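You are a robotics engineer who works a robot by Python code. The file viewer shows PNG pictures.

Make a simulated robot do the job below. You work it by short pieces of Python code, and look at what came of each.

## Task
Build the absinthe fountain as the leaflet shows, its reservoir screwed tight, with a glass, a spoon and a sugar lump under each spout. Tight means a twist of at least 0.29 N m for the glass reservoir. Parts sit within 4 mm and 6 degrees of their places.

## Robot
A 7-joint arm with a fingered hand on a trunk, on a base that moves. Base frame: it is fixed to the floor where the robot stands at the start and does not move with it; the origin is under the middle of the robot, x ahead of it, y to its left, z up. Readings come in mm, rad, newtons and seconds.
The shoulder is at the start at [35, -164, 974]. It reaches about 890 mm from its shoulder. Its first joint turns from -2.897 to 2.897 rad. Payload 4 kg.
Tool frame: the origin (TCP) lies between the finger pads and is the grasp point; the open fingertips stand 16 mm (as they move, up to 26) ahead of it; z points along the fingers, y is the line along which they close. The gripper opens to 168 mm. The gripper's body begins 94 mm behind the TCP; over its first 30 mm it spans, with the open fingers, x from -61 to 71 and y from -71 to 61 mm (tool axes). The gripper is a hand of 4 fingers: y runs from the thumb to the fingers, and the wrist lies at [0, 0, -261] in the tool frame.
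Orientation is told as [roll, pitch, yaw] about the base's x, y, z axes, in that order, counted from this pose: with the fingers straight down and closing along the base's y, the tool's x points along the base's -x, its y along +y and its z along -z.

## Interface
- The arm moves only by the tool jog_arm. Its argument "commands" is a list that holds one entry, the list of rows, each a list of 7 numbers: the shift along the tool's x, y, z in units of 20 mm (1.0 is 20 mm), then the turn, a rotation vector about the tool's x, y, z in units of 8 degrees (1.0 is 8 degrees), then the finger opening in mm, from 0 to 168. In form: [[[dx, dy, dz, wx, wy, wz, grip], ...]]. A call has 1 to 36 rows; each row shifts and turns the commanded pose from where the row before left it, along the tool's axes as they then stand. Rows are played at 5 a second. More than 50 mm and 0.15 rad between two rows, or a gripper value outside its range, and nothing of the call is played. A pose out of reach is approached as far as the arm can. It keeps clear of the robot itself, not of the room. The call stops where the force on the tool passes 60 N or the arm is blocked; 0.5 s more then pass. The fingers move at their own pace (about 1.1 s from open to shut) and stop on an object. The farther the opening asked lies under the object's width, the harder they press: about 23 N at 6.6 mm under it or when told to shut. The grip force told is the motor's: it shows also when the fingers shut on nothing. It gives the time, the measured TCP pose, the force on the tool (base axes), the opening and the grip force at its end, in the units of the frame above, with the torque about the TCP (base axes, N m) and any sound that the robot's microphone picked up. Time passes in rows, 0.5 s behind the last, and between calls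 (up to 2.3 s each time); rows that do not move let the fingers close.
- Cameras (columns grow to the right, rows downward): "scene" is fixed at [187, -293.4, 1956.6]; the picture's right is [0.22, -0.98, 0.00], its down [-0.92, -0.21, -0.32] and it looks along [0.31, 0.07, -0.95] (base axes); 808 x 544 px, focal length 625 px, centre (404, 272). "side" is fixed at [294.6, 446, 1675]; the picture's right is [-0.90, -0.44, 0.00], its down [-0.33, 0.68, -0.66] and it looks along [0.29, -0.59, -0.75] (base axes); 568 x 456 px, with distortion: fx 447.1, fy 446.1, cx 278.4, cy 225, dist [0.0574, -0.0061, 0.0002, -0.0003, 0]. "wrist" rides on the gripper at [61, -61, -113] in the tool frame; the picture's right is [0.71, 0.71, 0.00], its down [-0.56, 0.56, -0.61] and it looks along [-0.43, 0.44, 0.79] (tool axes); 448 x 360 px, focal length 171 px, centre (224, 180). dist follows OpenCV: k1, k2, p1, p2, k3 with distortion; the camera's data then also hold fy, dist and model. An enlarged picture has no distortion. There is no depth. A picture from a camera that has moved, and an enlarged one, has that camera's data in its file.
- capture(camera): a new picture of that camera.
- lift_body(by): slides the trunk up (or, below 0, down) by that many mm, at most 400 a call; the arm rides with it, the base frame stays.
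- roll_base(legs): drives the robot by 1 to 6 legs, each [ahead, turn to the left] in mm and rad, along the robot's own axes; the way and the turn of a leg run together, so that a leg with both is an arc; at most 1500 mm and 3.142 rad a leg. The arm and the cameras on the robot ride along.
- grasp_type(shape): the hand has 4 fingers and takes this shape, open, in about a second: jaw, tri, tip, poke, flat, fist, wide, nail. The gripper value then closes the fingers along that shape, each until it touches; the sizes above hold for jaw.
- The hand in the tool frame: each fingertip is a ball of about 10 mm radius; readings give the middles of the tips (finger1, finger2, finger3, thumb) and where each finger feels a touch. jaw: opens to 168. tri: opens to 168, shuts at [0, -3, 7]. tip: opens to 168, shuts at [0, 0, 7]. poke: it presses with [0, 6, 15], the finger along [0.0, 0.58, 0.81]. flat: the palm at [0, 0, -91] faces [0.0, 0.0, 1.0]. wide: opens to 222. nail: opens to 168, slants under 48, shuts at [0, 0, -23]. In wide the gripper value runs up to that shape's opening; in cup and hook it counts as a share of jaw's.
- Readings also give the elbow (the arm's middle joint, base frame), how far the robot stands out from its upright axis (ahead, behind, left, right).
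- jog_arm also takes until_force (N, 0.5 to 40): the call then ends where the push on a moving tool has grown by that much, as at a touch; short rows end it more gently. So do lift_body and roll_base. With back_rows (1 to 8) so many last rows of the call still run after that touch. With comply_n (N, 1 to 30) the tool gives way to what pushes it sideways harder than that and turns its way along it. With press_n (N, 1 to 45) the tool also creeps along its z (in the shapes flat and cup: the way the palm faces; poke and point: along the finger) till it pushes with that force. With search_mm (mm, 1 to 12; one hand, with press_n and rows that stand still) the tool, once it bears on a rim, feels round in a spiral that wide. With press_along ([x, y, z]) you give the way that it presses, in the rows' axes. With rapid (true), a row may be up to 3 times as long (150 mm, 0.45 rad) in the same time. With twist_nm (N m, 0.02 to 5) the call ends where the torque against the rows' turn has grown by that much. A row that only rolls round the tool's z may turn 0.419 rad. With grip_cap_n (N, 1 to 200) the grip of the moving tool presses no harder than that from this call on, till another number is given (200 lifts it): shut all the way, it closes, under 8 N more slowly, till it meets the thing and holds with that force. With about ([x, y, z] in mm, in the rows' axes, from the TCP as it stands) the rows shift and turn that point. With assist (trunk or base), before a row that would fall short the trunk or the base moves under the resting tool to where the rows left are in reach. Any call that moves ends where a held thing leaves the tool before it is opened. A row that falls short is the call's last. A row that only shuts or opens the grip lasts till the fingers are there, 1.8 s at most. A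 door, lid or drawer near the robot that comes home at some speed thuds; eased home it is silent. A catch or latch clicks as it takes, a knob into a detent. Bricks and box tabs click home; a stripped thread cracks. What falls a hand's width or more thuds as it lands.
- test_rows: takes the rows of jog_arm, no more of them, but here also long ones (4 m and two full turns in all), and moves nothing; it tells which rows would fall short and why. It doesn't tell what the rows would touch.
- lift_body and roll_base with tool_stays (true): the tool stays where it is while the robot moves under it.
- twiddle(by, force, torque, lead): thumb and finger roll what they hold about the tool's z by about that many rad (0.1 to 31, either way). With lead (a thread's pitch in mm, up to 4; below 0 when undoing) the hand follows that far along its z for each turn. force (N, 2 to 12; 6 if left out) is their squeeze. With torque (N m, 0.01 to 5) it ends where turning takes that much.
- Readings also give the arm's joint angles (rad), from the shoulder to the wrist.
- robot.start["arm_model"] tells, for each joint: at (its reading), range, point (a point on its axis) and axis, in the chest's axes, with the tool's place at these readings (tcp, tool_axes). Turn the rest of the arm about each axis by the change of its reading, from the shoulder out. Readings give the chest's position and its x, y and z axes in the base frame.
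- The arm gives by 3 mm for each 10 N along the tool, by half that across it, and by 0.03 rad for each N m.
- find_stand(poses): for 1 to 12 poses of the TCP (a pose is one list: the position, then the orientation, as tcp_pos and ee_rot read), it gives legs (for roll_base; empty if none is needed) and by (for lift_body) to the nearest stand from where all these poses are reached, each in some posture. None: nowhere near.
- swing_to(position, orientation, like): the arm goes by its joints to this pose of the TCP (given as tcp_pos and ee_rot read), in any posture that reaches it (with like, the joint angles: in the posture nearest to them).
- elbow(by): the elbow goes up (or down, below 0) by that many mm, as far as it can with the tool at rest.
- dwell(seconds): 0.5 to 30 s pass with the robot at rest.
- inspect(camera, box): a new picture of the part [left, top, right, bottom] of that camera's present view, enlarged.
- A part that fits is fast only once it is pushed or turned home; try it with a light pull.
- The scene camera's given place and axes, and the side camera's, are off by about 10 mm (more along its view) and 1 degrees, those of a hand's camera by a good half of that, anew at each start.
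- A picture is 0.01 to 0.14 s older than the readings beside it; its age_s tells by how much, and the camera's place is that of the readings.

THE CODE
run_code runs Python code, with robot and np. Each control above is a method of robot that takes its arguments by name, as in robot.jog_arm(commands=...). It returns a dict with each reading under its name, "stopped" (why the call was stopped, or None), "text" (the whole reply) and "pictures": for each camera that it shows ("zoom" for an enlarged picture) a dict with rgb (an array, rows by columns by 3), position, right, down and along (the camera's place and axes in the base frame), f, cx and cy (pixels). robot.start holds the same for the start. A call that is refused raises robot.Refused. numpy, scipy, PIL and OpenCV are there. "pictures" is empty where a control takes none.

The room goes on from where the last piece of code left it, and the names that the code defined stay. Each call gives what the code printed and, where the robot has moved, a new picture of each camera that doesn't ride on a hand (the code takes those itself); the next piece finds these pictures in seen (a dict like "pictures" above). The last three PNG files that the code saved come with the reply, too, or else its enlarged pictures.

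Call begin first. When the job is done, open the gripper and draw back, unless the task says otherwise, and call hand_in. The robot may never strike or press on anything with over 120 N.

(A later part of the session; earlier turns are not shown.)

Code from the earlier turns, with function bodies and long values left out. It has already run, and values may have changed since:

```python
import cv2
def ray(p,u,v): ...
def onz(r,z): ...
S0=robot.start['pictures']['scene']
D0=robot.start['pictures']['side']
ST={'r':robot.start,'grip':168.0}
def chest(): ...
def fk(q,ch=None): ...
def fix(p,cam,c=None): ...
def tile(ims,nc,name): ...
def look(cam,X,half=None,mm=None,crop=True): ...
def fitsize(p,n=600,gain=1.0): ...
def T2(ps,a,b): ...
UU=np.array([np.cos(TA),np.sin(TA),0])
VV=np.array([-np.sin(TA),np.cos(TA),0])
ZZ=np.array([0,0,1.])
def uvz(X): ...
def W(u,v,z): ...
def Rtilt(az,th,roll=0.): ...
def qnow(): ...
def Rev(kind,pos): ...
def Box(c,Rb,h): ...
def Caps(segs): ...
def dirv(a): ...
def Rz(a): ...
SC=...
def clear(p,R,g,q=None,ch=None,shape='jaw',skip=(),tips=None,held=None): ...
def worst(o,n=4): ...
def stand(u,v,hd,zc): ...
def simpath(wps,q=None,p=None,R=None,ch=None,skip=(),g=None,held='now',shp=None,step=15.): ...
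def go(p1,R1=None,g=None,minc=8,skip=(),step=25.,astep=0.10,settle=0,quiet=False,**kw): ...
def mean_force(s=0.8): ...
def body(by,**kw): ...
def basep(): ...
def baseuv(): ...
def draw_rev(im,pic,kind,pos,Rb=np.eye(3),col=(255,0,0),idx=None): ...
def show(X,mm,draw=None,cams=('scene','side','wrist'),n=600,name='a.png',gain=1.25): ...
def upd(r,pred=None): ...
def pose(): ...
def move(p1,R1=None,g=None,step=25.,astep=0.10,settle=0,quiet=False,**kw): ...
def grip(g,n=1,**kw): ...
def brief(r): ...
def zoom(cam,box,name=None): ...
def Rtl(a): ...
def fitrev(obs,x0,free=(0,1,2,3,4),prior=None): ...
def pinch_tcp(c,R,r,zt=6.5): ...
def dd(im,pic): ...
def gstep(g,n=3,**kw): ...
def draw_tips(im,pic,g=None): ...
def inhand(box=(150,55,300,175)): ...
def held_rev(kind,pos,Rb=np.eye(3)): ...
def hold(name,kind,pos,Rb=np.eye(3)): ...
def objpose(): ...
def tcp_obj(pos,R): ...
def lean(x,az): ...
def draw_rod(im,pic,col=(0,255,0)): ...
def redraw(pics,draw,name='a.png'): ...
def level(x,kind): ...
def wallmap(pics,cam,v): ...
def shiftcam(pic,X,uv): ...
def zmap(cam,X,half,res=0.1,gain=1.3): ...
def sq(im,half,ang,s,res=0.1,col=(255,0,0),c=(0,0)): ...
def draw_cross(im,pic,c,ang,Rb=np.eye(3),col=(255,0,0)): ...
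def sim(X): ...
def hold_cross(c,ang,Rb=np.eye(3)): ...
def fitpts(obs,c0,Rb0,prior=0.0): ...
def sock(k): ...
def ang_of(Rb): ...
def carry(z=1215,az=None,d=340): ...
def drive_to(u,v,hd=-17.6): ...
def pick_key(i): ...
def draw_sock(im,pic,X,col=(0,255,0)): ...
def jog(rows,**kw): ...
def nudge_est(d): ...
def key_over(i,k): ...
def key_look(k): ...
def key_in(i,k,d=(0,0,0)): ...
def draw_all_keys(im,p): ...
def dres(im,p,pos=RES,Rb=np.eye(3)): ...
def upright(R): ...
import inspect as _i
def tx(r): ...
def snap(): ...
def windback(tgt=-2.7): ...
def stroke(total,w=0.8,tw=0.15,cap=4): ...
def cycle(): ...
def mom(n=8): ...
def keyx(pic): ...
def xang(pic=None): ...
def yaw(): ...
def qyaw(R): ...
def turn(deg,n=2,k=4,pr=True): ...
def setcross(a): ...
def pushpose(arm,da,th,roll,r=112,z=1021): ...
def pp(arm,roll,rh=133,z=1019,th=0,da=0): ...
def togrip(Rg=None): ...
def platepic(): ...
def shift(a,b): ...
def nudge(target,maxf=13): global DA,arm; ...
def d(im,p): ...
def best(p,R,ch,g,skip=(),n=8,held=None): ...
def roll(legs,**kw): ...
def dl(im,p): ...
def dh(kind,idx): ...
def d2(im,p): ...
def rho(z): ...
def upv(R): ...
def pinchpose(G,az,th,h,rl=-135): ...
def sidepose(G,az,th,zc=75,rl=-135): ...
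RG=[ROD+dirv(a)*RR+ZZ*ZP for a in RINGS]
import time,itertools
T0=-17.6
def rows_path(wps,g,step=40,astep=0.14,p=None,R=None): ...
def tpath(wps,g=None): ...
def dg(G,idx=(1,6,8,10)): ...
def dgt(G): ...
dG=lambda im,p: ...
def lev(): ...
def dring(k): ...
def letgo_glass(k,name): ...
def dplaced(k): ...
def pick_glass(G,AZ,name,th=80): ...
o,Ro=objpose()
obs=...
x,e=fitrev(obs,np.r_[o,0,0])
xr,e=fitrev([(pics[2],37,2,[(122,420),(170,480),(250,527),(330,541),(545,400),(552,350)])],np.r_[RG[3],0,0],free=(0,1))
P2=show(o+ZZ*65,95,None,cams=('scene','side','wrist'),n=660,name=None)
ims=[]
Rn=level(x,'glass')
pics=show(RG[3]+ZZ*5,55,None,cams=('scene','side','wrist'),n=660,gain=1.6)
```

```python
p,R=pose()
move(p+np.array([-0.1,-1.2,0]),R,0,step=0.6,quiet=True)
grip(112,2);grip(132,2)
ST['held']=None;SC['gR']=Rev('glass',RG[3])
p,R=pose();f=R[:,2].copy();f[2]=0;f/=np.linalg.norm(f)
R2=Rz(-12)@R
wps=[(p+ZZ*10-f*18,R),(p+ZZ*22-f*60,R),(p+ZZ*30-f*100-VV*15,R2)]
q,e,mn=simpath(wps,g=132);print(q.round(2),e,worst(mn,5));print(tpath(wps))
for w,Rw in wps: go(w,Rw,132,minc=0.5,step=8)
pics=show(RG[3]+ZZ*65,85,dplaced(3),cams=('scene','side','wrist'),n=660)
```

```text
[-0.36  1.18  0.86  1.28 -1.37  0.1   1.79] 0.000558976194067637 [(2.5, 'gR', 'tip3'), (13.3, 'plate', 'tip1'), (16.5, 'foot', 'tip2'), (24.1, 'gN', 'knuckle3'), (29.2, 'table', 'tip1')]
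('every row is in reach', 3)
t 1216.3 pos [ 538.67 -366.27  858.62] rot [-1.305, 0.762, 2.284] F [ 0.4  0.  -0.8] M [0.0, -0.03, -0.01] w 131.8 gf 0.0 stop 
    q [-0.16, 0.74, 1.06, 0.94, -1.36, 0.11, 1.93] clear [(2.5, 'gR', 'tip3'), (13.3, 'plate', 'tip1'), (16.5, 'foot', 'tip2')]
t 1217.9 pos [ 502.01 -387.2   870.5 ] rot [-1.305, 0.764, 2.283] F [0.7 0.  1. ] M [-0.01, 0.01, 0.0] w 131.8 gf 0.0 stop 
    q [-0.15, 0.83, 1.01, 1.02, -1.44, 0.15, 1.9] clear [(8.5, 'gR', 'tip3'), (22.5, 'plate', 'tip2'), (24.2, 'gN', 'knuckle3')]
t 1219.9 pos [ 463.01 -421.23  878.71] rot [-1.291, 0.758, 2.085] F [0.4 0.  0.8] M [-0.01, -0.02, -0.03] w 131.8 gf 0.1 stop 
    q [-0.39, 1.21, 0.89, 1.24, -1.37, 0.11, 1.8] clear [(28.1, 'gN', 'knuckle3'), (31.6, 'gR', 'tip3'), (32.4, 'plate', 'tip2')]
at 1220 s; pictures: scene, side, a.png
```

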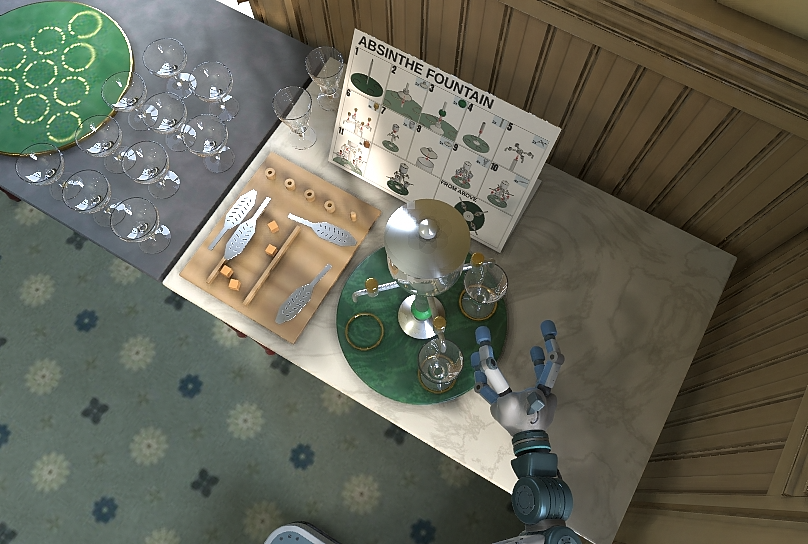

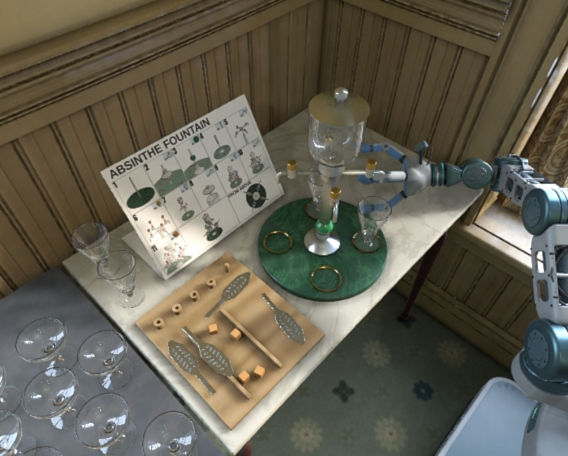

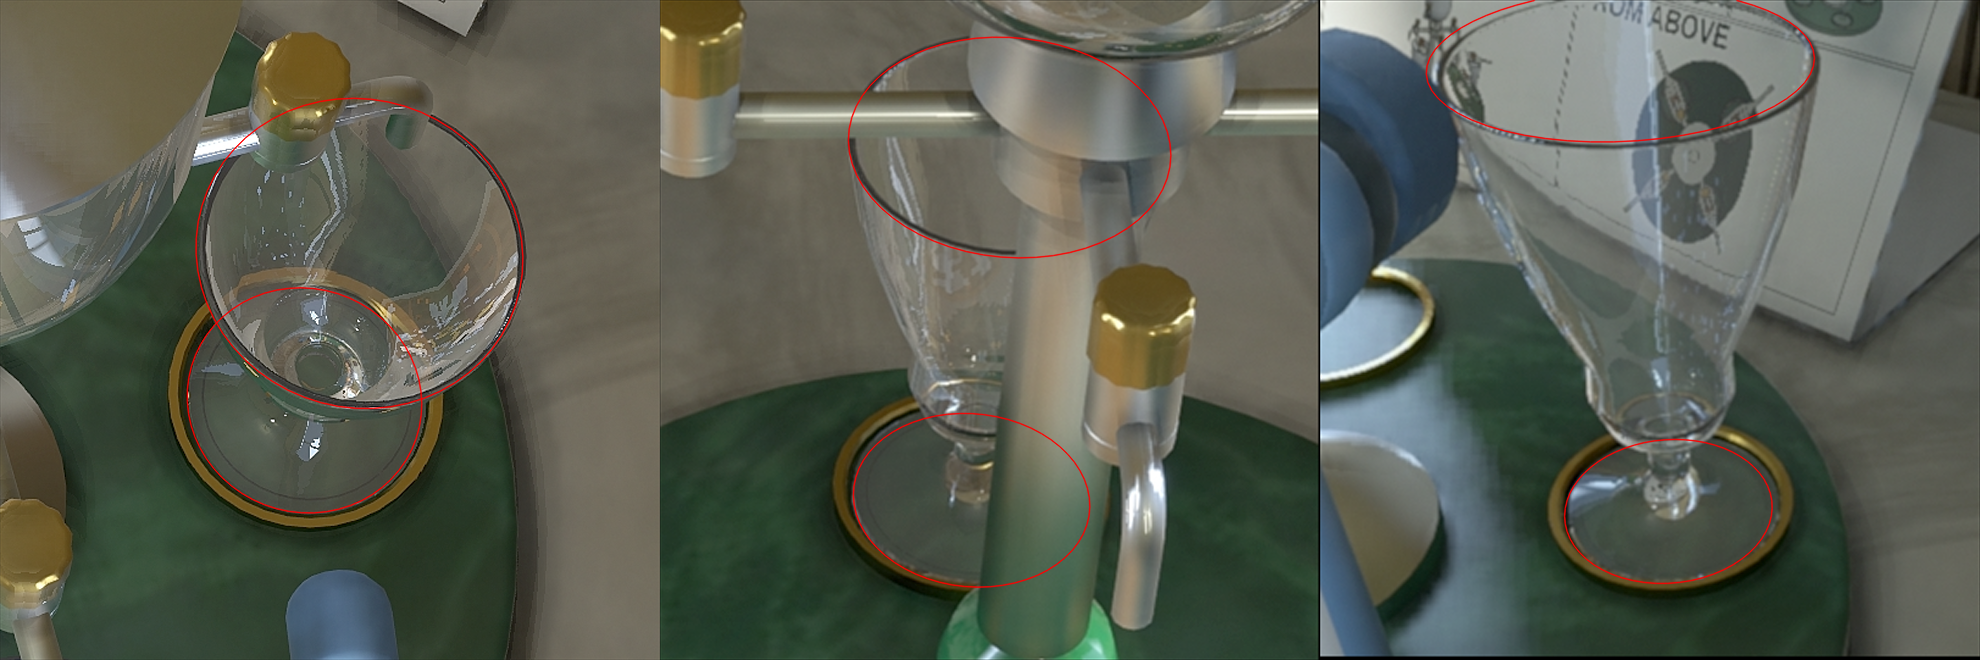

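```python
p,R=pose()
Rq=Rtilt(T0+10,80,-135)
wps=[(W(-40,-270,900),Rtilt(T0+25,80,-135)),(W(-190,-270,960),Rq)]
q,e,mn=simpath(wps,g=132);print(q.round(2),e,worst(mn,5));print(tpath(wps))
for w,Rw in wps: go(w,Rw,60,minc=10,step=20)
TC=W(-5,329,775)
a_=look('scene',TC,mm=215,crop=True);b_=look('side',TC,mm=215,crop=True)
tile([fitsize(a_,950,1.3)['rgb'],fitsize(b_,950,1.3)['rgb']],2,'a.png')
```

```text
[-0.69  2.07  0.37  1.88 -1.46  0.13  1.67] 0.0008477573831009185 [(21.1, 'sill', 'j5'), (40.4, 'gN', 'tip3'), (41.2, 'plate', 'tip2'), (56.9, 'table', 'tip1'), (62.5, 'gR', 'tip3')]
('every row is in reach', 3)
t 1221.5 pos [ 387.38 -496.38  900.17] rot [-1.325, 0.771, 1.872] F [-0.3 -0.1  0. ] M [0.03, -0.03, 0.03] w 60.3 gf 0.1 stop 
    q [-0.35, 1.39, 0.76, 1.4, -1.4, 0.09, 1.77] clear [(21.1, 'sill', 'j5'), (46.9, 'gN', 'knuckle3'), (57.4, 'plate', 'knuckle2')]
t 1223.9 pos [ 244.17 -450.14  960.1 ] rot [-1.332, 0.769, 1.611] F [-0.1  0.5  0. ] M [0.01, -0.03, 0.01] w 58.8 gf 0.0 stop 
    q [-0.7, 2.09, 0.37, 1.86, -1.47, 0.14, 1.69] clear [(27.9, 'sill', 'j5'), (69.8, 'wallR', 'j5'), (92.3, 'table', 'knuckle2')]
at 1224 s; pictures: scene, side, a.png
```

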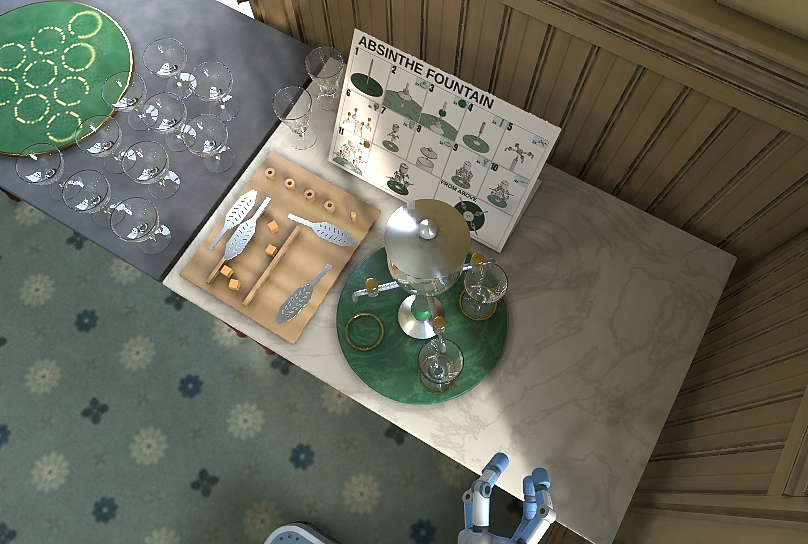

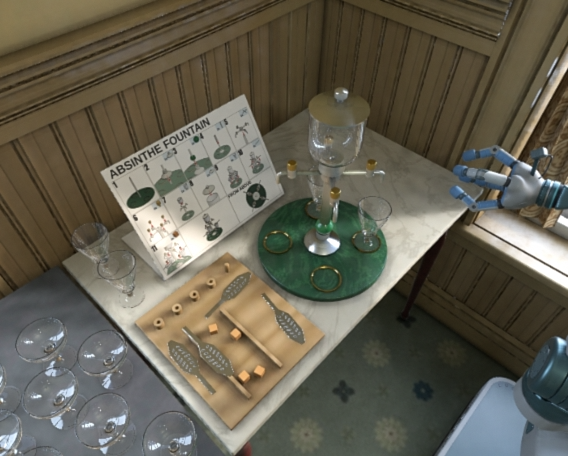

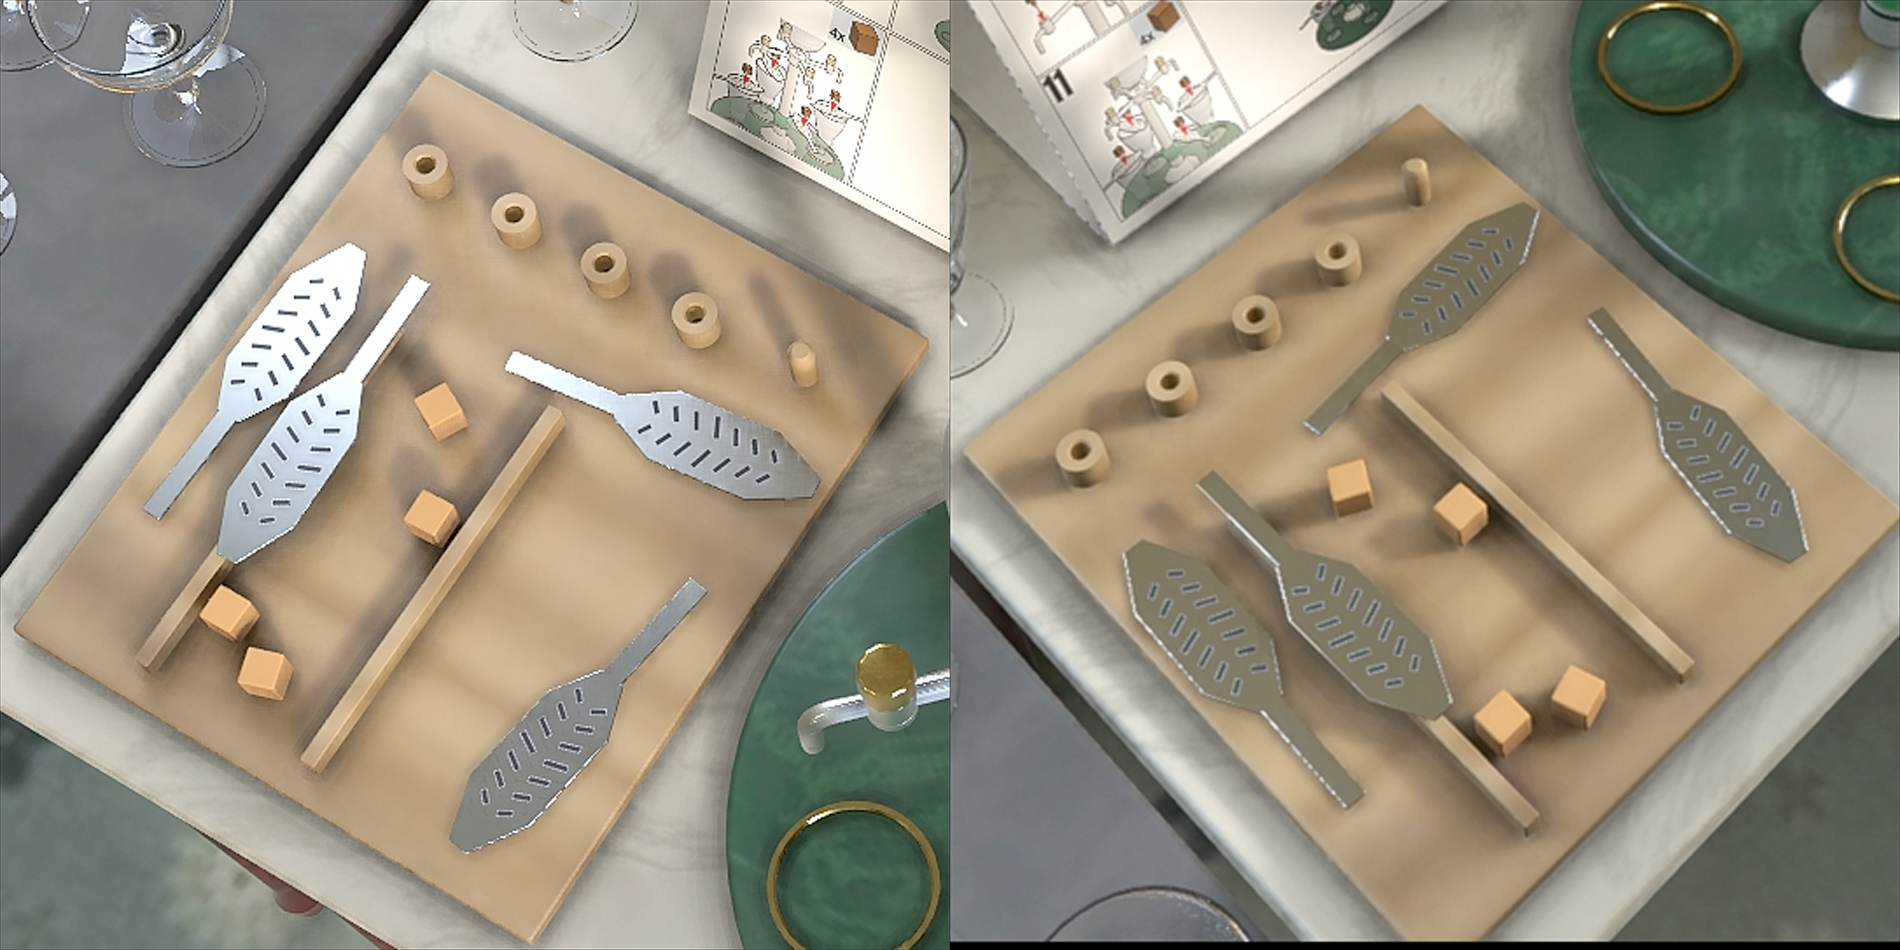

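```python
TP=[fitsize(a_,950,1.3),fitsize(b_,950,1.3)]
def t2(a,b): return T2(TP,a,(b[0]-950,b[1]))
raw={'A':[((513,351),(1305,425)),((505,370),(1316,435)),((820,482),(1525,202)),((812,498),(1540,212))],
'B':[((690,578),(1587,316)),((707,592),(1602,307)),((449,838),(1791,562)),((466,852),(1808,550))],
'C':[((144,508),(1347,807)),((159,519),(1363,793)),((349,242),(1123,553)),((366,251),(1140,540))],
'D':[((414,275),(1197,482)),((431,284),(1213,470)),((217,551),(1434,719)),((234,563),(1452,705))],
'r2':[((548,405),(1381,390)),((564,414),(1395,380)),((301,755),(1678,675)),((318,765),(1693,663))],
'r1':[((137,657),(1524,826)),((152,666),(1539,813))],
'cubes':[((436,403),(1347,477)),((428,510),(1461,504)),((225,608),(1502,712)),((262,668),(1578,688))]}
PT={}
for k,l in raw.items():
    PT[k]=[t2(a,b)[0] for a,b in l]
    print(k,[(np.round(uvz(t2(a,b)[0]),1).tolist(),t2(a,b)[1]) for a,b in l])
for k in 'ABCD':
    h=(PT[k][0]+PT[k][1])/2;t=(PT[k][2]+PT[k][3])/2
    print(k,'len',np.linalg.norm(t-h).round(1),'w',np.linalg.norm(PT[k][0]-PT[k][1]).round(1),'dir(table)',round(np.degrees(np.arctan2(*(t-h)[1::-1]))-T0,1))
```

```text
A [([55.5, 350.5, 771.5], 0.36), ([47.4, 349.6, 769.9], 0.89), ([72.2, 194.0, 772.0], 0.41), ([63.3, 192.9, 771.7], 0.16)]
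B [([2.8, 219.4, 773.3], 0.01), ([1.9, 210.0, 771.2], 0.3), ([-151.2, 245.1, 772.8], 0.39), ([-152.6, 235.4, 772.2], 0.4)]
C [([-93.1, 451.6, 772.1], 0.06), ([-93.5, 443.1, 771.3], 0.3), ([63.2, 447.6, 772.6], 0.07), ([63.5, 438.5, 771.6], 0.22)]
D [([60.8, 406.0, 784.7], 0.11), ([61.2, 397.1, 783.5], 0.26), ([-95.5, 404.9, 784.7], 0.22), ([-96.2, 395.5, 783.8], 0.18)]
r2 [([38.3, 317.4, 782.6], 0.07), ([38.5, 309.1, 781.3], 0.23), ([-153.7, 319.5, 780.5], 0.28), ([-153.8, 310.9, 779.1], 0.63)]
r1 [([-153.2, 408.2, 780.4], 0.08), ([-153.3, 400.3, 779.7], 0.27)]
cubes [([12.0, 359.1, 789.7], 0.23), ([-33.2, 332.7, 789.5], 0.45), ([-115.8, 384.2, 789.4], 0.36), ([-130.1, 354.7, 787.4], 0.18)]
A len 157.4 w 8.3 dir(table) -84.0
B len 156.4 w 9.7 dir(table) 170.6
C len 156.8 w 8.6 dir(table) -1.6
D len 156.9 w 9.0 dir(table) 180.5
at 1224 s; pictures: none, as the robot has not moved
```

```python
SPP=[(0,5),(55,5),(75,18),(125,18),(157,5)]
def Spoon(h,ang,z):
    """h: handle end (xy); ang: direction to the tip; z: underside"""
    d_=dirv(ang);c=np.r_[h[:2],z+1]
    b1=Box(c+d_*30,Rz(ang),(30,5,1));b2=Box(c+d_*100,Rz(ang),(33,18,1));b3=Box(c+d_*106,Rz(ang),(50,8,1))
    f=lambda X: np.minimum(np.minimum(b1(X),b2(X)),b3(X));f.h=c;f.ang=ang;return f
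for k in 'ABCD':
    h=(PT[k][0]+PT[k][1])/2;t=(PT[k][2]+PT[k][3])/2
    SC['sp'+k]=Spoon(h,np.degrees(np.arctan2(*(t-h)[1::-1])),782 if k=='D' else 770)
SC['rail2']=Box(W(-58,314.2,776),Rz(T0-0.5),(96.5,4.2,6));SC['rail1']=Box(W(-57,403.3,776),Rz(T0-0.5),(96.5,4.2,6))
for i in range(4): SC['cu%d'%i]=Rev('x',0) if 0 else Caps([(np.r_[PT['cubes'][i][:2],777],np.r_[PT['cubes'][i][:2],778],12)])
G3,G4=SC['g3'].pos,SC['g4'].pos
print(uvz(G3),uvz(G4))
for th in (80,74):
  for az in (-15,0,15,30):
    p_,R_=sidepose(G4,az+T0,th,73);p2,_=sidepose(G3,az+T0,th,73)
    print(th,az,'g4',worst(clear(p_,R_,134,skip=('g4',)),3),'g3',worst(clear(p2,R_,134,skip=('g4','g3')),2))
tasks={'g4':(G4,[0,15],('g4','g3')),'g3':(G3,[0,15],('g4','g3')),'F':(RG[0],[-48],()),'L':(RG[1],[-30,-10],())}
hs=('plate','table','tray','foot','sock0','sock1','sock2','sock3')
for u,v,zc in itertools.product((-520,-620,-720),(380,480,580),(880,1000)):
    ch=stand(u,v,T0,zc);line_=[]
    for k,(G,azs,sk_) in tasks.items():
        for az in azs:
            p_,R_=sidepose(G,az+T0,80,73)
            b=best(p_,R_,ch,110,skip=sk_+hs,n=6)
            line_.append('%s%+d:%s'%(k,az,'--' if b is None else '%d/%.2f/%.1f'%(b[0],b[1],b[2][6])))
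    print(u,v,zc,' '.join(line_))
```

```text
[340.14 429.21 760.16] [226.82 432.4  760.16]
80 -15 g4 [(4.4, 'tray', 'knuckle1'), (5.6, 'coupes', 'flange'), (9.3, 'table', 'tip1')] g3 [(8.8, 'coupes', 'flange'), (9.3, 'table', 'tip1')]
80 0 g4 [(4.4, 'tray', 'knuckle1'), (9.3, 'table', 'tip1'), (10.7, 'table2', 'tip2')] g3 [(8.4, 'leaflet', 'knuckle0'), (9.3, 'table', 'tip1')]
80 15 g4 [(4.4, 'tray', 'knuckle2'), (5.9, 'leaflet', 'dist1'), (9.3, 'table', 'tip1')] g3 [(-2.7, 'leafbase', 'knuckle1'), (1.6, 'leaflet', 'palm')]
80 30 g4 [(-6.4, 'leaflet', 'dist1'), (4.4, 'tray', 'knuckle2'), (5.8, 'sock0', 'prox2')] g3 [(-19.8, 'leaflet', 'palm'), (-16.3, 'leafbase', 'palm')]
74 -15 g4 [(6.9, 'coupes', 'flange'), (10.0, 'tray', 'dist1'), (10.5, 'table', 'tip1')] g3 [(10.1, 'coupes', 'flange'), (10.5, 'table', 'tip1')]
74 0 g4 [(10.5, 'table', 'tip1'), (11.9, 'tray', 'knuckle1'), (12.2, 'table2', 'tip2')] g3 [(10.4, 'leaflet', 'knuckle0'), (10.5, 'table', 'tip1')]
74 15 g4 [(7.0, 'leaflet', 'dist1'), (10.3, 'tray', 'dist2'), (10.5, 'table', 'tip1')] g3 [(-3.8, 'leafbase', 'knuckle1'), (2.4, 'leaflet', 'palm')]
74 30 g4 [(-5.2, 'leaflet', 'dist1'), (6.2, 'sock0', 'knuckle2'), (7.8, 'tray', 'dist2')] g3 [(-18.3, 'leaflet', 'palm'), (-15.9, 'leafbase', 'knuckle1')]
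Traceback (most recent call last):
  File "code116", line 4, in best
    for q in iks(p,R,ch,n):
             ~~~^^^^^^^^^^
  File "code24", line 13, in iks
    q,e=ik(p,R,np.clip(q0,QR[:,0]+.05,QR[:,1]-.05),ch)
        ~~^^^^^^^^^^^^^^^^^^^^^^^^^^^^^^^^^^^^^^^^^^^^
  File "code20", line 5, in ik
    t,Rt,P,A=fk(q,ch)
             ~~^^^^^^
  File "code9", line 14, in fk
    P.append(R@PT[i]+t);A.append(R@AX[i])
               ~~^^^
KeyError: 0
at 1224 s; pictures: none, as the robot has not moved
```

```python
TRAY=PT
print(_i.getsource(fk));am=robot.start['arm_model'];print(type(am),str(am)[:900])
import types
used=set()
for n_,v_ in list(globals().items()):
    if isinstance(v_,types.FunctionType) and v_.__globals__ is globals():
        def names(c):
            import dis
            s={i.argval for i in dis.get_instructions(c) if i.opname in('LOAD_GLOBAL',)}
            for k in c.co_consts:
                if isinstance(k,types.CodeType): s|=names(k)
            return s
        used|=names(v_.__code__)
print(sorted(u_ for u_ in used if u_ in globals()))
```

```text
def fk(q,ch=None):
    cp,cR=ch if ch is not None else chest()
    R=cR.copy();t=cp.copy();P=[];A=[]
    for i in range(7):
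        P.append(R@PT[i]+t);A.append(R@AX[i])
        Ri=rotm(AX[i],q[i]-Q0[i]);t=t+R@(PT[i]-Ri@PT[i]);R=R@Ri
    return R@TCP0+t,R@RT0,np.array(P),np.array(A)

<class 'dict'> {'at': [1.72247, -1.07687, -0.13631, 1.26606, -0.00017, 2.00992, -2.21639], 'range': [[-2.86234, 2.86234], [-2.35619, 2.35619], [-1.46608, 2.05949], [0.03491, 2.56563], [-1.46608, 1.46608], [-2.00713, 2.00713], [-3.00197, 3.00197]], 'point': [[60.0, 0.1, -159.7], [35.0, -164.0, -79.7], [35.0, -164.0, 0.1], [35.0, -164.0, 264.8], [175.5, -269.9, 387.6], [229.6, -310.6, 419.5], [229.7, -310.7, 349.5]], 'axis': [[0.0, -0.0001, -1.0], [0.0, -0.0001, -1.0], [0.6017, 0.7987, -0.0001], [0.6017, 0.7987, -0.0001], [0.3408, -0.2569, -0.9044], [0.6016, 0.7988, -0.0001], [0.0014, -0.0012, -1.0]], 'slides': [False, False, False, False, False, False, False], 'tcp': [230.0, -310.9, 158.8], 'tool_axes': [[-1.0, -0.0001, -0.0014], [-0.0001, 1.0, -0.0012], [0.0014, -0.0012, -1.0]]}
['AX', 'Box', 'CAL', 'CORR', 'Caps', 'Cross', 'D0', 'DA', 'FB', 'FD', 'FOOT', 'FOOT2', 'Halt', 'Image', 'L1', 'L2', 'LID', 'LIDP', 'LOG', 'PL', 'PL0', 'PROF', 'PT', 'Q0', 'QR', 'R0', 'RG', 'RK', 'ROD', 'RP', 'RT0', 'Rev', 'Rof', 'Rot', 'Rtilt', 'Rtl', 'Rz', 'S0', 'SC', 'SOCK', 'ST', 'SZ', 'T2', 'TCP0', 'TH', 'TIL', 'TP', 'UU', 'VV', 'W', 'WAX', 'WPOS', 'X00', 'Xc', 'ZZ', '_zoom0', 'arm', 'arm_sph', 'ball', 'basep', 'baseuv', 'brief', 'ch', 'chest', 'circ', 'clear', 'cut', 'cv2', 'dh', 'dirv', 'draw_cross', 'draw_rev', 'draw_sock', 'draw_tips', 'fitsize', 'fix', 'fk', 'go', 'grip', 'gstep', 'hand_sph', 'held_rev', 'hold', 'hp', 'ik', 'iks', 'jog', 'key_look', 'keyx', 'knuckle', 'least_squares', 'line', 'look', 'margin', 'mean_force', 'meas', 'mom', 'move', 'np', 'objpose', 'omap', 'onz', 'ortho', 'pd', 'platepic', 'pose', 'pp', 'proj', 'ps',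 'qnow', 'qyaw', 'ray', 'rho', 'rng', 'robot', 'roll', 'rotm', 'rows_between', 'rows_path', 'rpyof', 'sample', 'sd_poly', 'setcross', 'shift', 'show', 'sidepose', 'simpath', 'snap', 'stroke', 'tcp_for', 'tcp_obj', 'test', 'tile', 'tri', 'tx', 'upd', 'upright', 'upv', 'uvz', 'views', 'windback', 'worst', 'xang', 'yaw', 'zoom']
at 1224 s; pictures: none, as the robot has not moved
```

```python
PT=np.array(am['point'],float)
print(fk(qnow())[0],pose()[0])
for u,v,zc in itertools.product((-500,-600,-720),(400,500,600),(880,1000)):
    ch=stand(u,v,T0,zc);line_=[]
    tasks={'g4':(G4,[0],('g4','g3')),'g3':(G3,[-3],('g4','g3')),'F':(RG[0],[-48],()),'L':(RG[1],[-30,-10],())}
    for k,(G,azs,sk_) in tasks.items():
        for az in azs:
            p_,R_=sidepose(G,az+T0,78,73)
            b=best(p_,R_,ch,110,skip=sk_+hs,n=6)
            line_.append('%s%+d:%s'%(k,az,'--' if b is None else '%d(%s)/%.2f/%.1f'%(b[0],b[3][0],b[1],b[2][6])))
    print(u,v,zc,' '.join(line_))
```

```text
[ 243.99 -450.07  959.8 ] [ 244.17 -450.14  960.1 ]
-500 400 880 g4+0:18(table2)/0.63/2.0 g3-3:12(leaflet)/0.90/2.2 F-48:30(spA)/0.09/3.0 L-30:48(spB)/0.13/2.9 L-10:62(tube)/0.32/1.7
-500 400 1000 g4+0:18(table2)/0.31/2.0 g3-3:12(leaflet)/0.80/2.2 F-48:30(spA)/0.45/2.5 L-30:48(spB)/0.07/0.6 L-10:62(tube)/0.32/1.2
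-500 500 880 g4+0:18(table2)/0.48/2.6 g3-3:12(leaflet)/0.79/2.6 F-48:25(table2)/0.68/2.2 L-30:10(coupes)/0.11/1.5 L-10:62(tube)/0.20/1.4
-500 500 1000 g4+0:18(table2)/0.37/1.2 g3-3:12(leaflet)/0.67/2.0 F-48:30(spA)/0.24/3.0 L-30:48(spB)/0.25/1.7 L-10:62(tube)/0.12/0.6
-500 600 880 g4+0:18(table2)/0.43/1.8 g3-3:1(coupes)/0.81/2.0 F-48:30(spA)/0.76/2.7 L-30:48(spB)/0.17/1.2 L-10:62(tube)/0.22/1.4
-500 600 1000 g4+0:18(table2)/0.46/1.6 g3-3:12(leaflet)/0.77/2.0 F-48:30(spA)/0.76/3.0 L-30:48(spB)/0.18/1.0 L-10:62(tube)/0.18/1.1
-600 400 880 g4+0:18(table2)/0.52/2.6 g3-3:12(leaflet)/0.93/2.3 F-48:30(spA)/0.74/2.5 L-30:48(spB)/0.32/3.0 L-10:62(tube)/0.12/1.3
-600 400 1000 g4+0:18(table2)/0.62/2.1 g3-3:12(leaflet)/0.78/2.3 F-48:30(spA)/0.71/2.6 L-30:48(spB)/0.21/-3.0 L-10:62(tube)/0.15/1.2
-600 500 880 g4+0:18(table2)/0.76/2.5 g3-3:12(leaflet)/1.10/2.3 F-48:30(spA)/0.83/2.4 L-30:48(spB)/0.29/1.7 L-10:62(tube)/0.57/1.8
-600 500 1000 g4+0:18(table2)/0.82/1.9 g3-3:12(leaflet)/0.96/2.2 F-48:30(spA)/0.81/2.5 L-30:48(spB)/0.30/1.3 L-10:62(tube)/0.13/1.4
-600 600 880 g4+0:18(table2)/0.72/2.4 g3-3:12(leaflet)/0.99/2.4 F-48:30(spA)/0.84/2.4 L-30:48(spB)/0.44/1.8 L-10:62(tube)/0.52/1.7
-600 600 1000 g4+0:18(table2)/0.96/2.3 g3-3:12(leaflet)/0.70/2.4 F-48:30(spA)/1.05/2.3 L-30:48(spB)/0.40/1.6 L-10:62(tube)/0.29/1.3
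-720 400 880 g4+0:18(table2)/1.15/2.4 g3-3:-- F-48:30(spA)/0.90/2.7 L-30:48(spB)/0.41/2.0 L-10:62(tube)/0.77/2.2
-720 400 1000 g4+0:18(table2)/0.95/2.5 g3-3:-- F-48:30(spA)/0.81/2.6 L-30:48(spB)/0.40/3.0 L-10:62(tube)/0.22/1.1
-720 500 880 g4+0:18(table2)/0.88/2.4 g3-3:-- F-48:30(spA)/0.71/2.4 L-30:48(spB)/0.64/1.9 L-10:62(tube)/0.74/1.9
-720 500 1000 g4+0:18(table2)/0.84/2.4 g3-3:-- F-48:30(spA)/0.96/2.7 L-30:48(spB)/0.37/2.3 L-10:62(tube)/0.32/1.6
-720 600 880 g4+0:18(table2)/0.47/2.4 g3-3:-- F-48:30(spA)/0.68/2.4 L-30:48(spB)/0.74/2.3 L-10:62(tube)/0.83/2.0
-720 600 1000 g4+0:18(table2)/0.82/2.0 g3-3:-- F-48:30(spA)/0.52/2.4 L-30:48(spB)/0.93/2.3 L-10:62(tube)/0.38/1.5
at 1224 s; pictures: none, as the robot has not moved
```

```python
body(110)
go(W(-250,-170,1090),Rtilt(T0,70,-135),60,minc=15)
roll([(-90,0)])
roll([(0,72.4-basep()[1])])
r=robot.capture(camera='wrist');im=r['pictures']['wrist']['rgb']
tile([cv2.resize(im,None,fx=2.5,fy=2.5)],1,'a.png');print(uvz(pose()[0]),ST['r']['stands out'])
```

```text
t 1225.8 pos [ 244.53 -449.5  1069.81] rot [-1.332, 0.769, 1.611] F [-0.1 -1.2 -0.5] M [-0.01, -0.02, 0.01] w 58.8 gf 0.1 stop 
t 1227.4 pos [ 217.7  -337.18 1090.06] rot [-1.094, 0.731, 1.589] F [-0.3  0.7 -0.6] M [-0.01, -0.01, -0.02] w 58.8 gf 0.1 stop 
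    q [-0.97, 2.33, -0.21, 2.23, -1.23, 0.22, 1.9] clear [(123.4, 'sill', 'j5'), (165.3, 'wallR', 'j5'), (167.7, 'cross', 'tip2')]
base [-852.2 -111.6  -17.8] stop None
base [-850.5 -111.8   72.7] stop None
[-806.23  398.12 1090.35] [543.0, 263.0, 267.0, 267.0]
at 1233 s; pictures: scene, side, a.png
```

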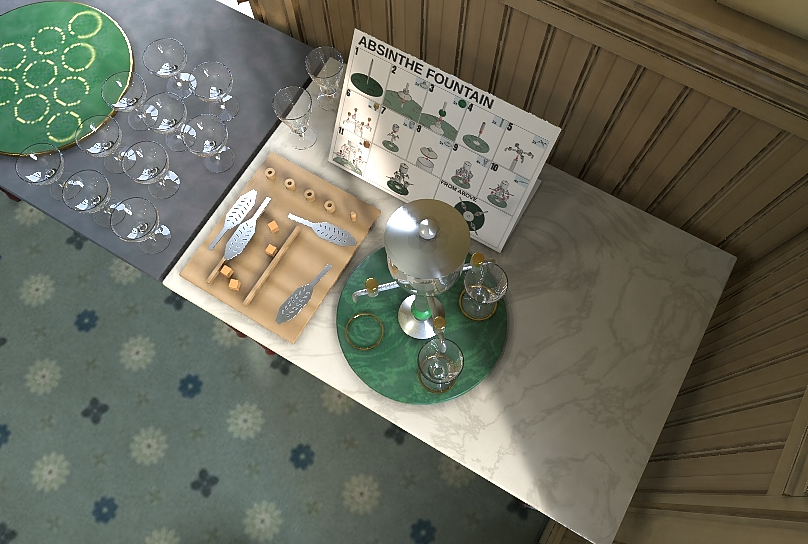

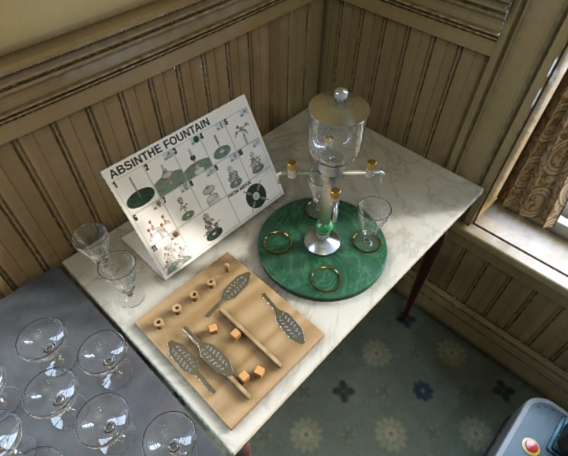

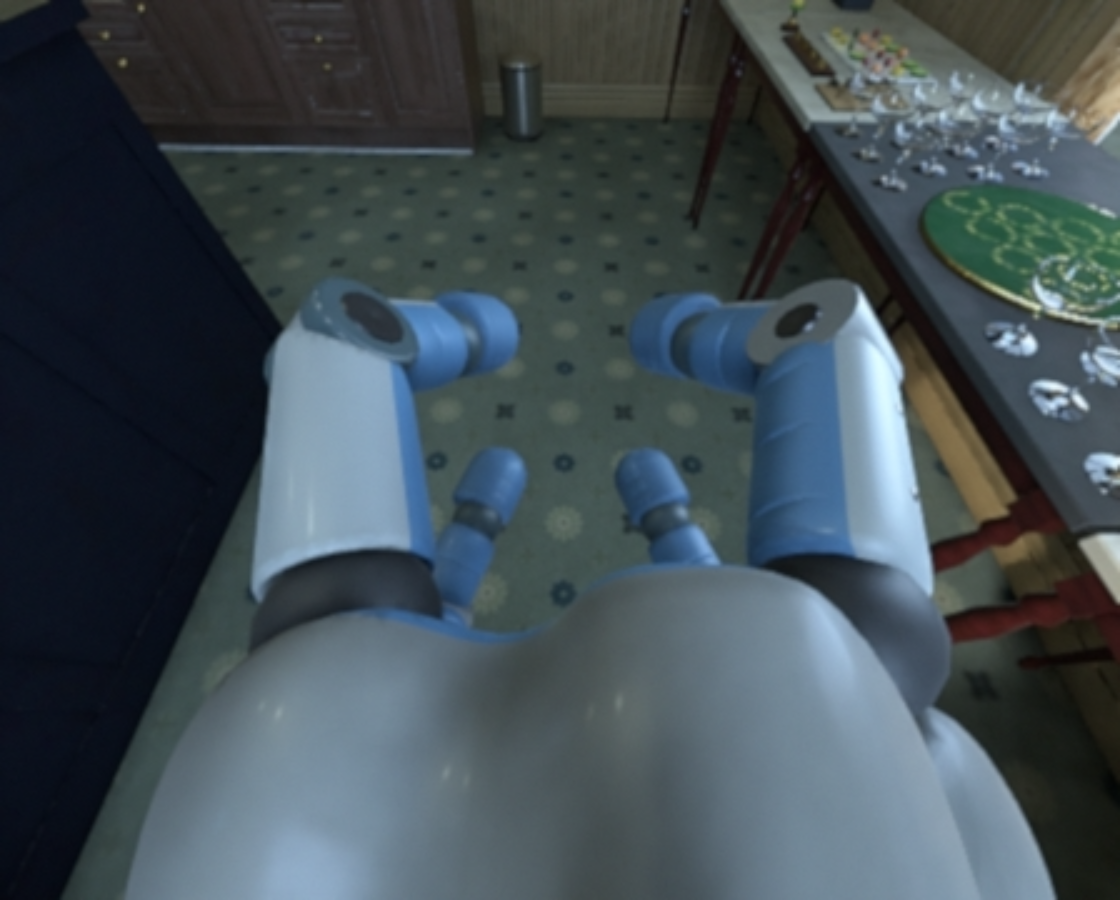

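```python
pic=fix(r['pictures']['wrist'],'wrist')
for uv in [(280,328),(258,455),(65,895),(165,150),(470,153)]:
    print(uv,uvz(onz(ray(pic,uv[0]/2.5,uv[1]/2.5),0)))
for z in (900,1000,1100): print(z,uvz(onz(ray(pic,85/2.5,5/2.5),z)))
```

```text
(280, 328) [-1946.31  1640.88     0.  ]
(258, 455) [-1801.95  1039.12     0.  ]
(65, 895) [-1786.62     2.34     0.  ]
(165, 150) [-3160.53  3129.21     0.  ]
(470, 153) [-1364.07  3156.42     0.  ]
900 [-1975.41  1765.02   900.  ]
1000 [-1602.52  1300.1   1000.  ]
1100 [-1229.62   835.17  1100.  ]
at 1233 s; pictures: none, as the robot has not moved
```

```python
roll([(500-baseuv()[1],0)]);roll([(0,T0-basep()[1])])
roll([(-615-baseuv()[0],0)])
print(uvz(pose()[0]),qnow().round(2),chest()[0],worst(clear(*pose(),60,qnow()),3))
AZ=T0+0
pg,Rg=sidepose(G4,AZ,78,73)
wps=[(W(60,425,960),Rg),(pg-dirv(AZ)*100+ZZ*45,Rg),(pg-dirv(AZ)*45+ZZ*24,Rg),(pg+ZZ*22,Rg),(pg,Rg)]
q,e,mn=simpath(wps,g=136);print(q.round(2),e,worst(mn,8));print(tpath(wps))
```

```text
base [-859.2  494.4   73.1] stop None
base [-857.9  493.9  -17.6] stop None
base [-613.   495.4  -17.5] stop None
[-102.48  447.23 1089.5 ] [-0.97  2.33 -0.21  2.24 -1.23  0.22  1.9 ] [ 72.2 408.7 986. ] [(146.1, 'coupes', 'knuckle2'), (204.2, 'table2', 'link1'), (247.3, 'table', 'link1')]
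[-0.65  1.17  1.    1.56 -0.64 -0.64  1.82] 0.0007866473816480182 [(3.4, 'g4', 'tip3'), (6.8, 'tray', 'knuckle1'), (8.9, 'table', 'tip1'), (10.5, 'table2', 'tip2'), (12.5, 'leaflet', 'tip1'), (14.4, 'sock1', 'knuckle1'), (23.1, 'sock0', 'palm'), (27.7, 'coupes', 'j6')]
('every row is in reach', 6)
at 1242 s; pictures: scene, side
```

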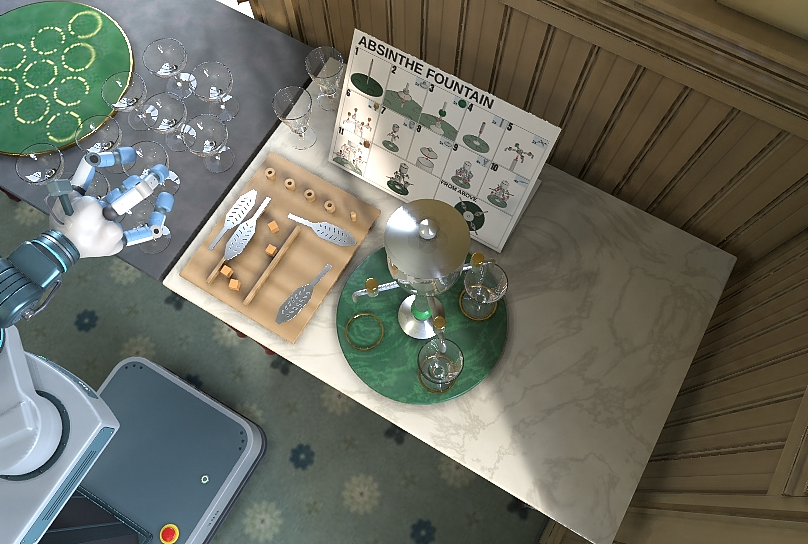

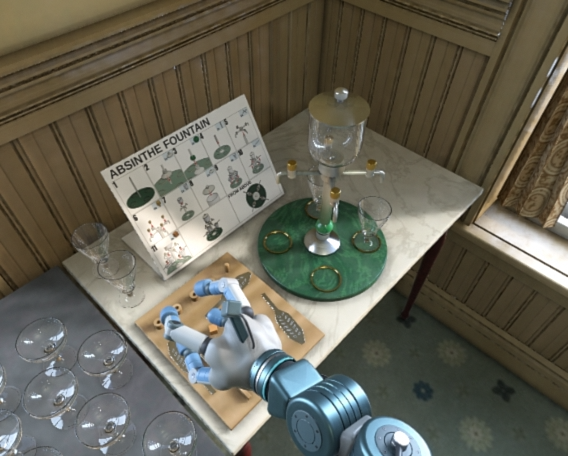

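```python
sc=fix(S0,'scene')
for foot,rim,rp in [((220,160),(204,134),24),((155,238),(135,220),25),((225,108),(213,82),21),((165,183),(146,163),24)]:
    Fp=onz(ray(sc,*foot),760)
    zs=np.arange(800,960);dd=[np.linalg.norm(onz(ray(sc,*rim),z)[:2]-Fp[:2]) for z in zs];z=zs[np.argmin(dd)]
    rr=np.linalg.norm(onz(ray(sc,rim[0]+rp,rim[1]),z)-onz(ray(sc,*rim),z))
    print(uvz(Fp).round(),z,round(rr),'sdf at rim edge',SC['coupes'](np.array([np.r_[Fp[:2],z]-VV*rr])))
go(wps[0][0],Rg,60,minc=20)
go(wps[1][0],Rg,138,minc=10)
def dg34(im,p):
    draw_rev(im,p,'glass',G4,idx=(1,6,10));draw_rev(im,p,'glass',G3,idx=(1,10),col=(0,255,0));draw_tips(im,p)
pics=show(G4+ZZ*75+UU*25,130,dg34,cams=('scene','side','wrist'),n=660)
```

```text
[ 89. 557. 760.] 867 49 sdf at rim edge [22.46]
[-129.  567.  760.] 856 49 sdf at rim edge [13.17]
[202. 625. 760.] 854 44 sdf at rim edge [-49.67]
[-16. 627. 760.] 853 48 sdf at rim edge [-47.38]
t 1245.3 pos [693.09 137.1  960.86] rot [-1.277, 0.761, 1.472] F [ 0.3 -0.3  0.1] M [-0.02, 0.0, 0.05] w 58.8 gf 0.0 stop 
    q [-0.83, 1.7, 0.43, 2.14, -0.96, -0.43, 1.57] clear [(46.8, 'coupes', 'knuckle2'), (119.8, 'cu0', 'knuckle1'), (123.2, 'g4', 'tip2')]
t 1247.6 pos [753.12 124.31 878.57] rot [-1.277, 0.761, 1.474] F [-0.5  0.6 -0.1] M [0.06, 0.0, 0.01] w 136.2 gf 0.0 stop 
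    q [-0.77, 1.48, 0.74, 1.96, -0.9, -0.61, 1.55] clear [(27.1, 'sock1', 'tip1'), (28.6, 'coupes', 'knuckle2'), (40.1, 'sock2', 'tip1')]
at 1248 s; pictures: scene, side, a.png
```

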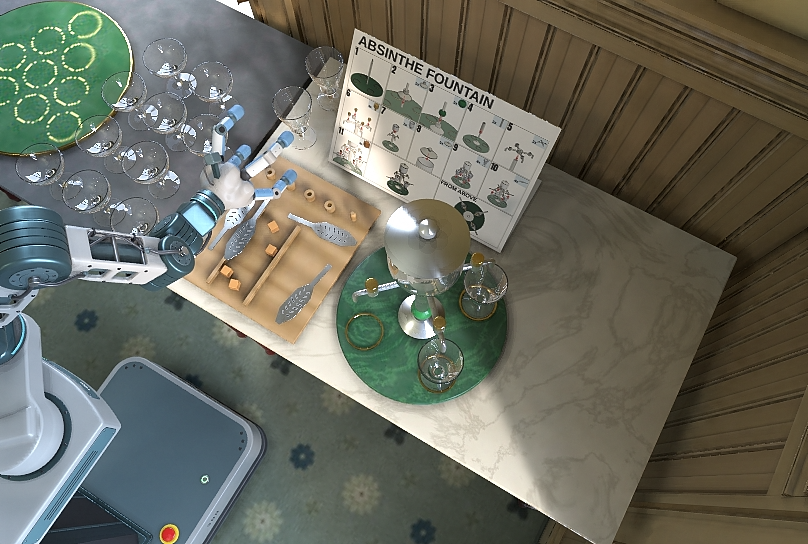

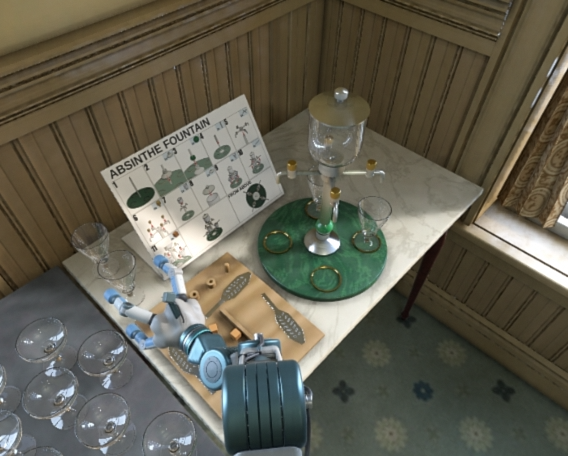

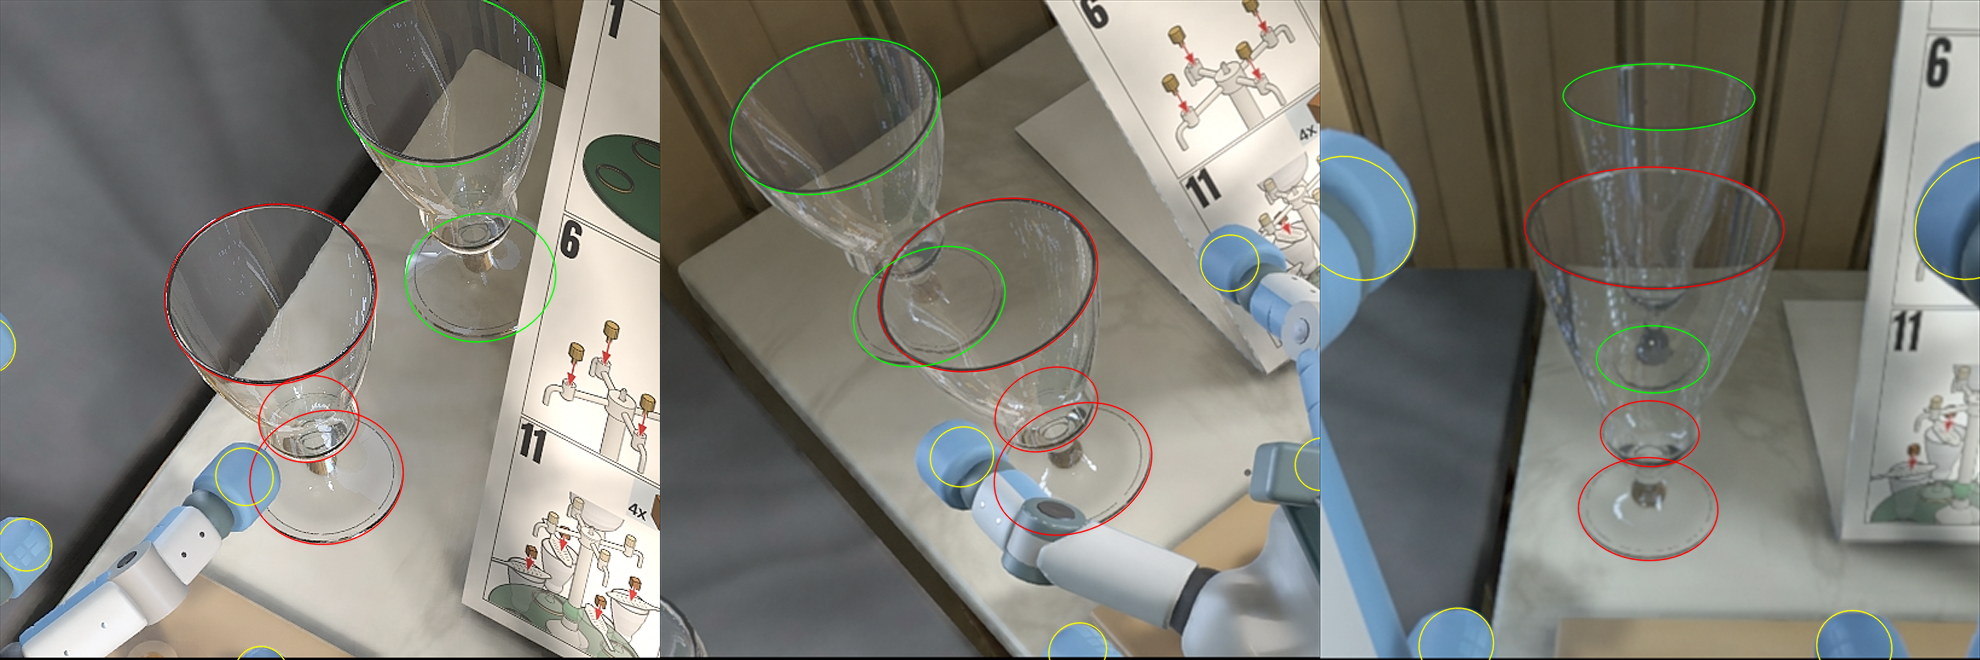

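```python
CP=W(89,557,830)
pics=show(CP,110,None,cams=('scene','side'),n=700,name=None,gain=1.4)
now=robot.capture(camera='side')['pictures']['side']['rgb'];now2=robot.capture(camera='scene')['pictures']['scene']['rgb']
c1=lambda im:cv2.resize(im[290:456,0:220],None,fx=3.18,fy=3.18,interpolation=cv2.INTER_CUBIC)[:520,:700]
tile([pics[0]['rgb'],pics[1]['rgb']],2,'a.png');tile([c1(D0['rgb']),c1(now)],2,'b.png')
```

```text
at 1248 s; pictures: a.png, b.png
```

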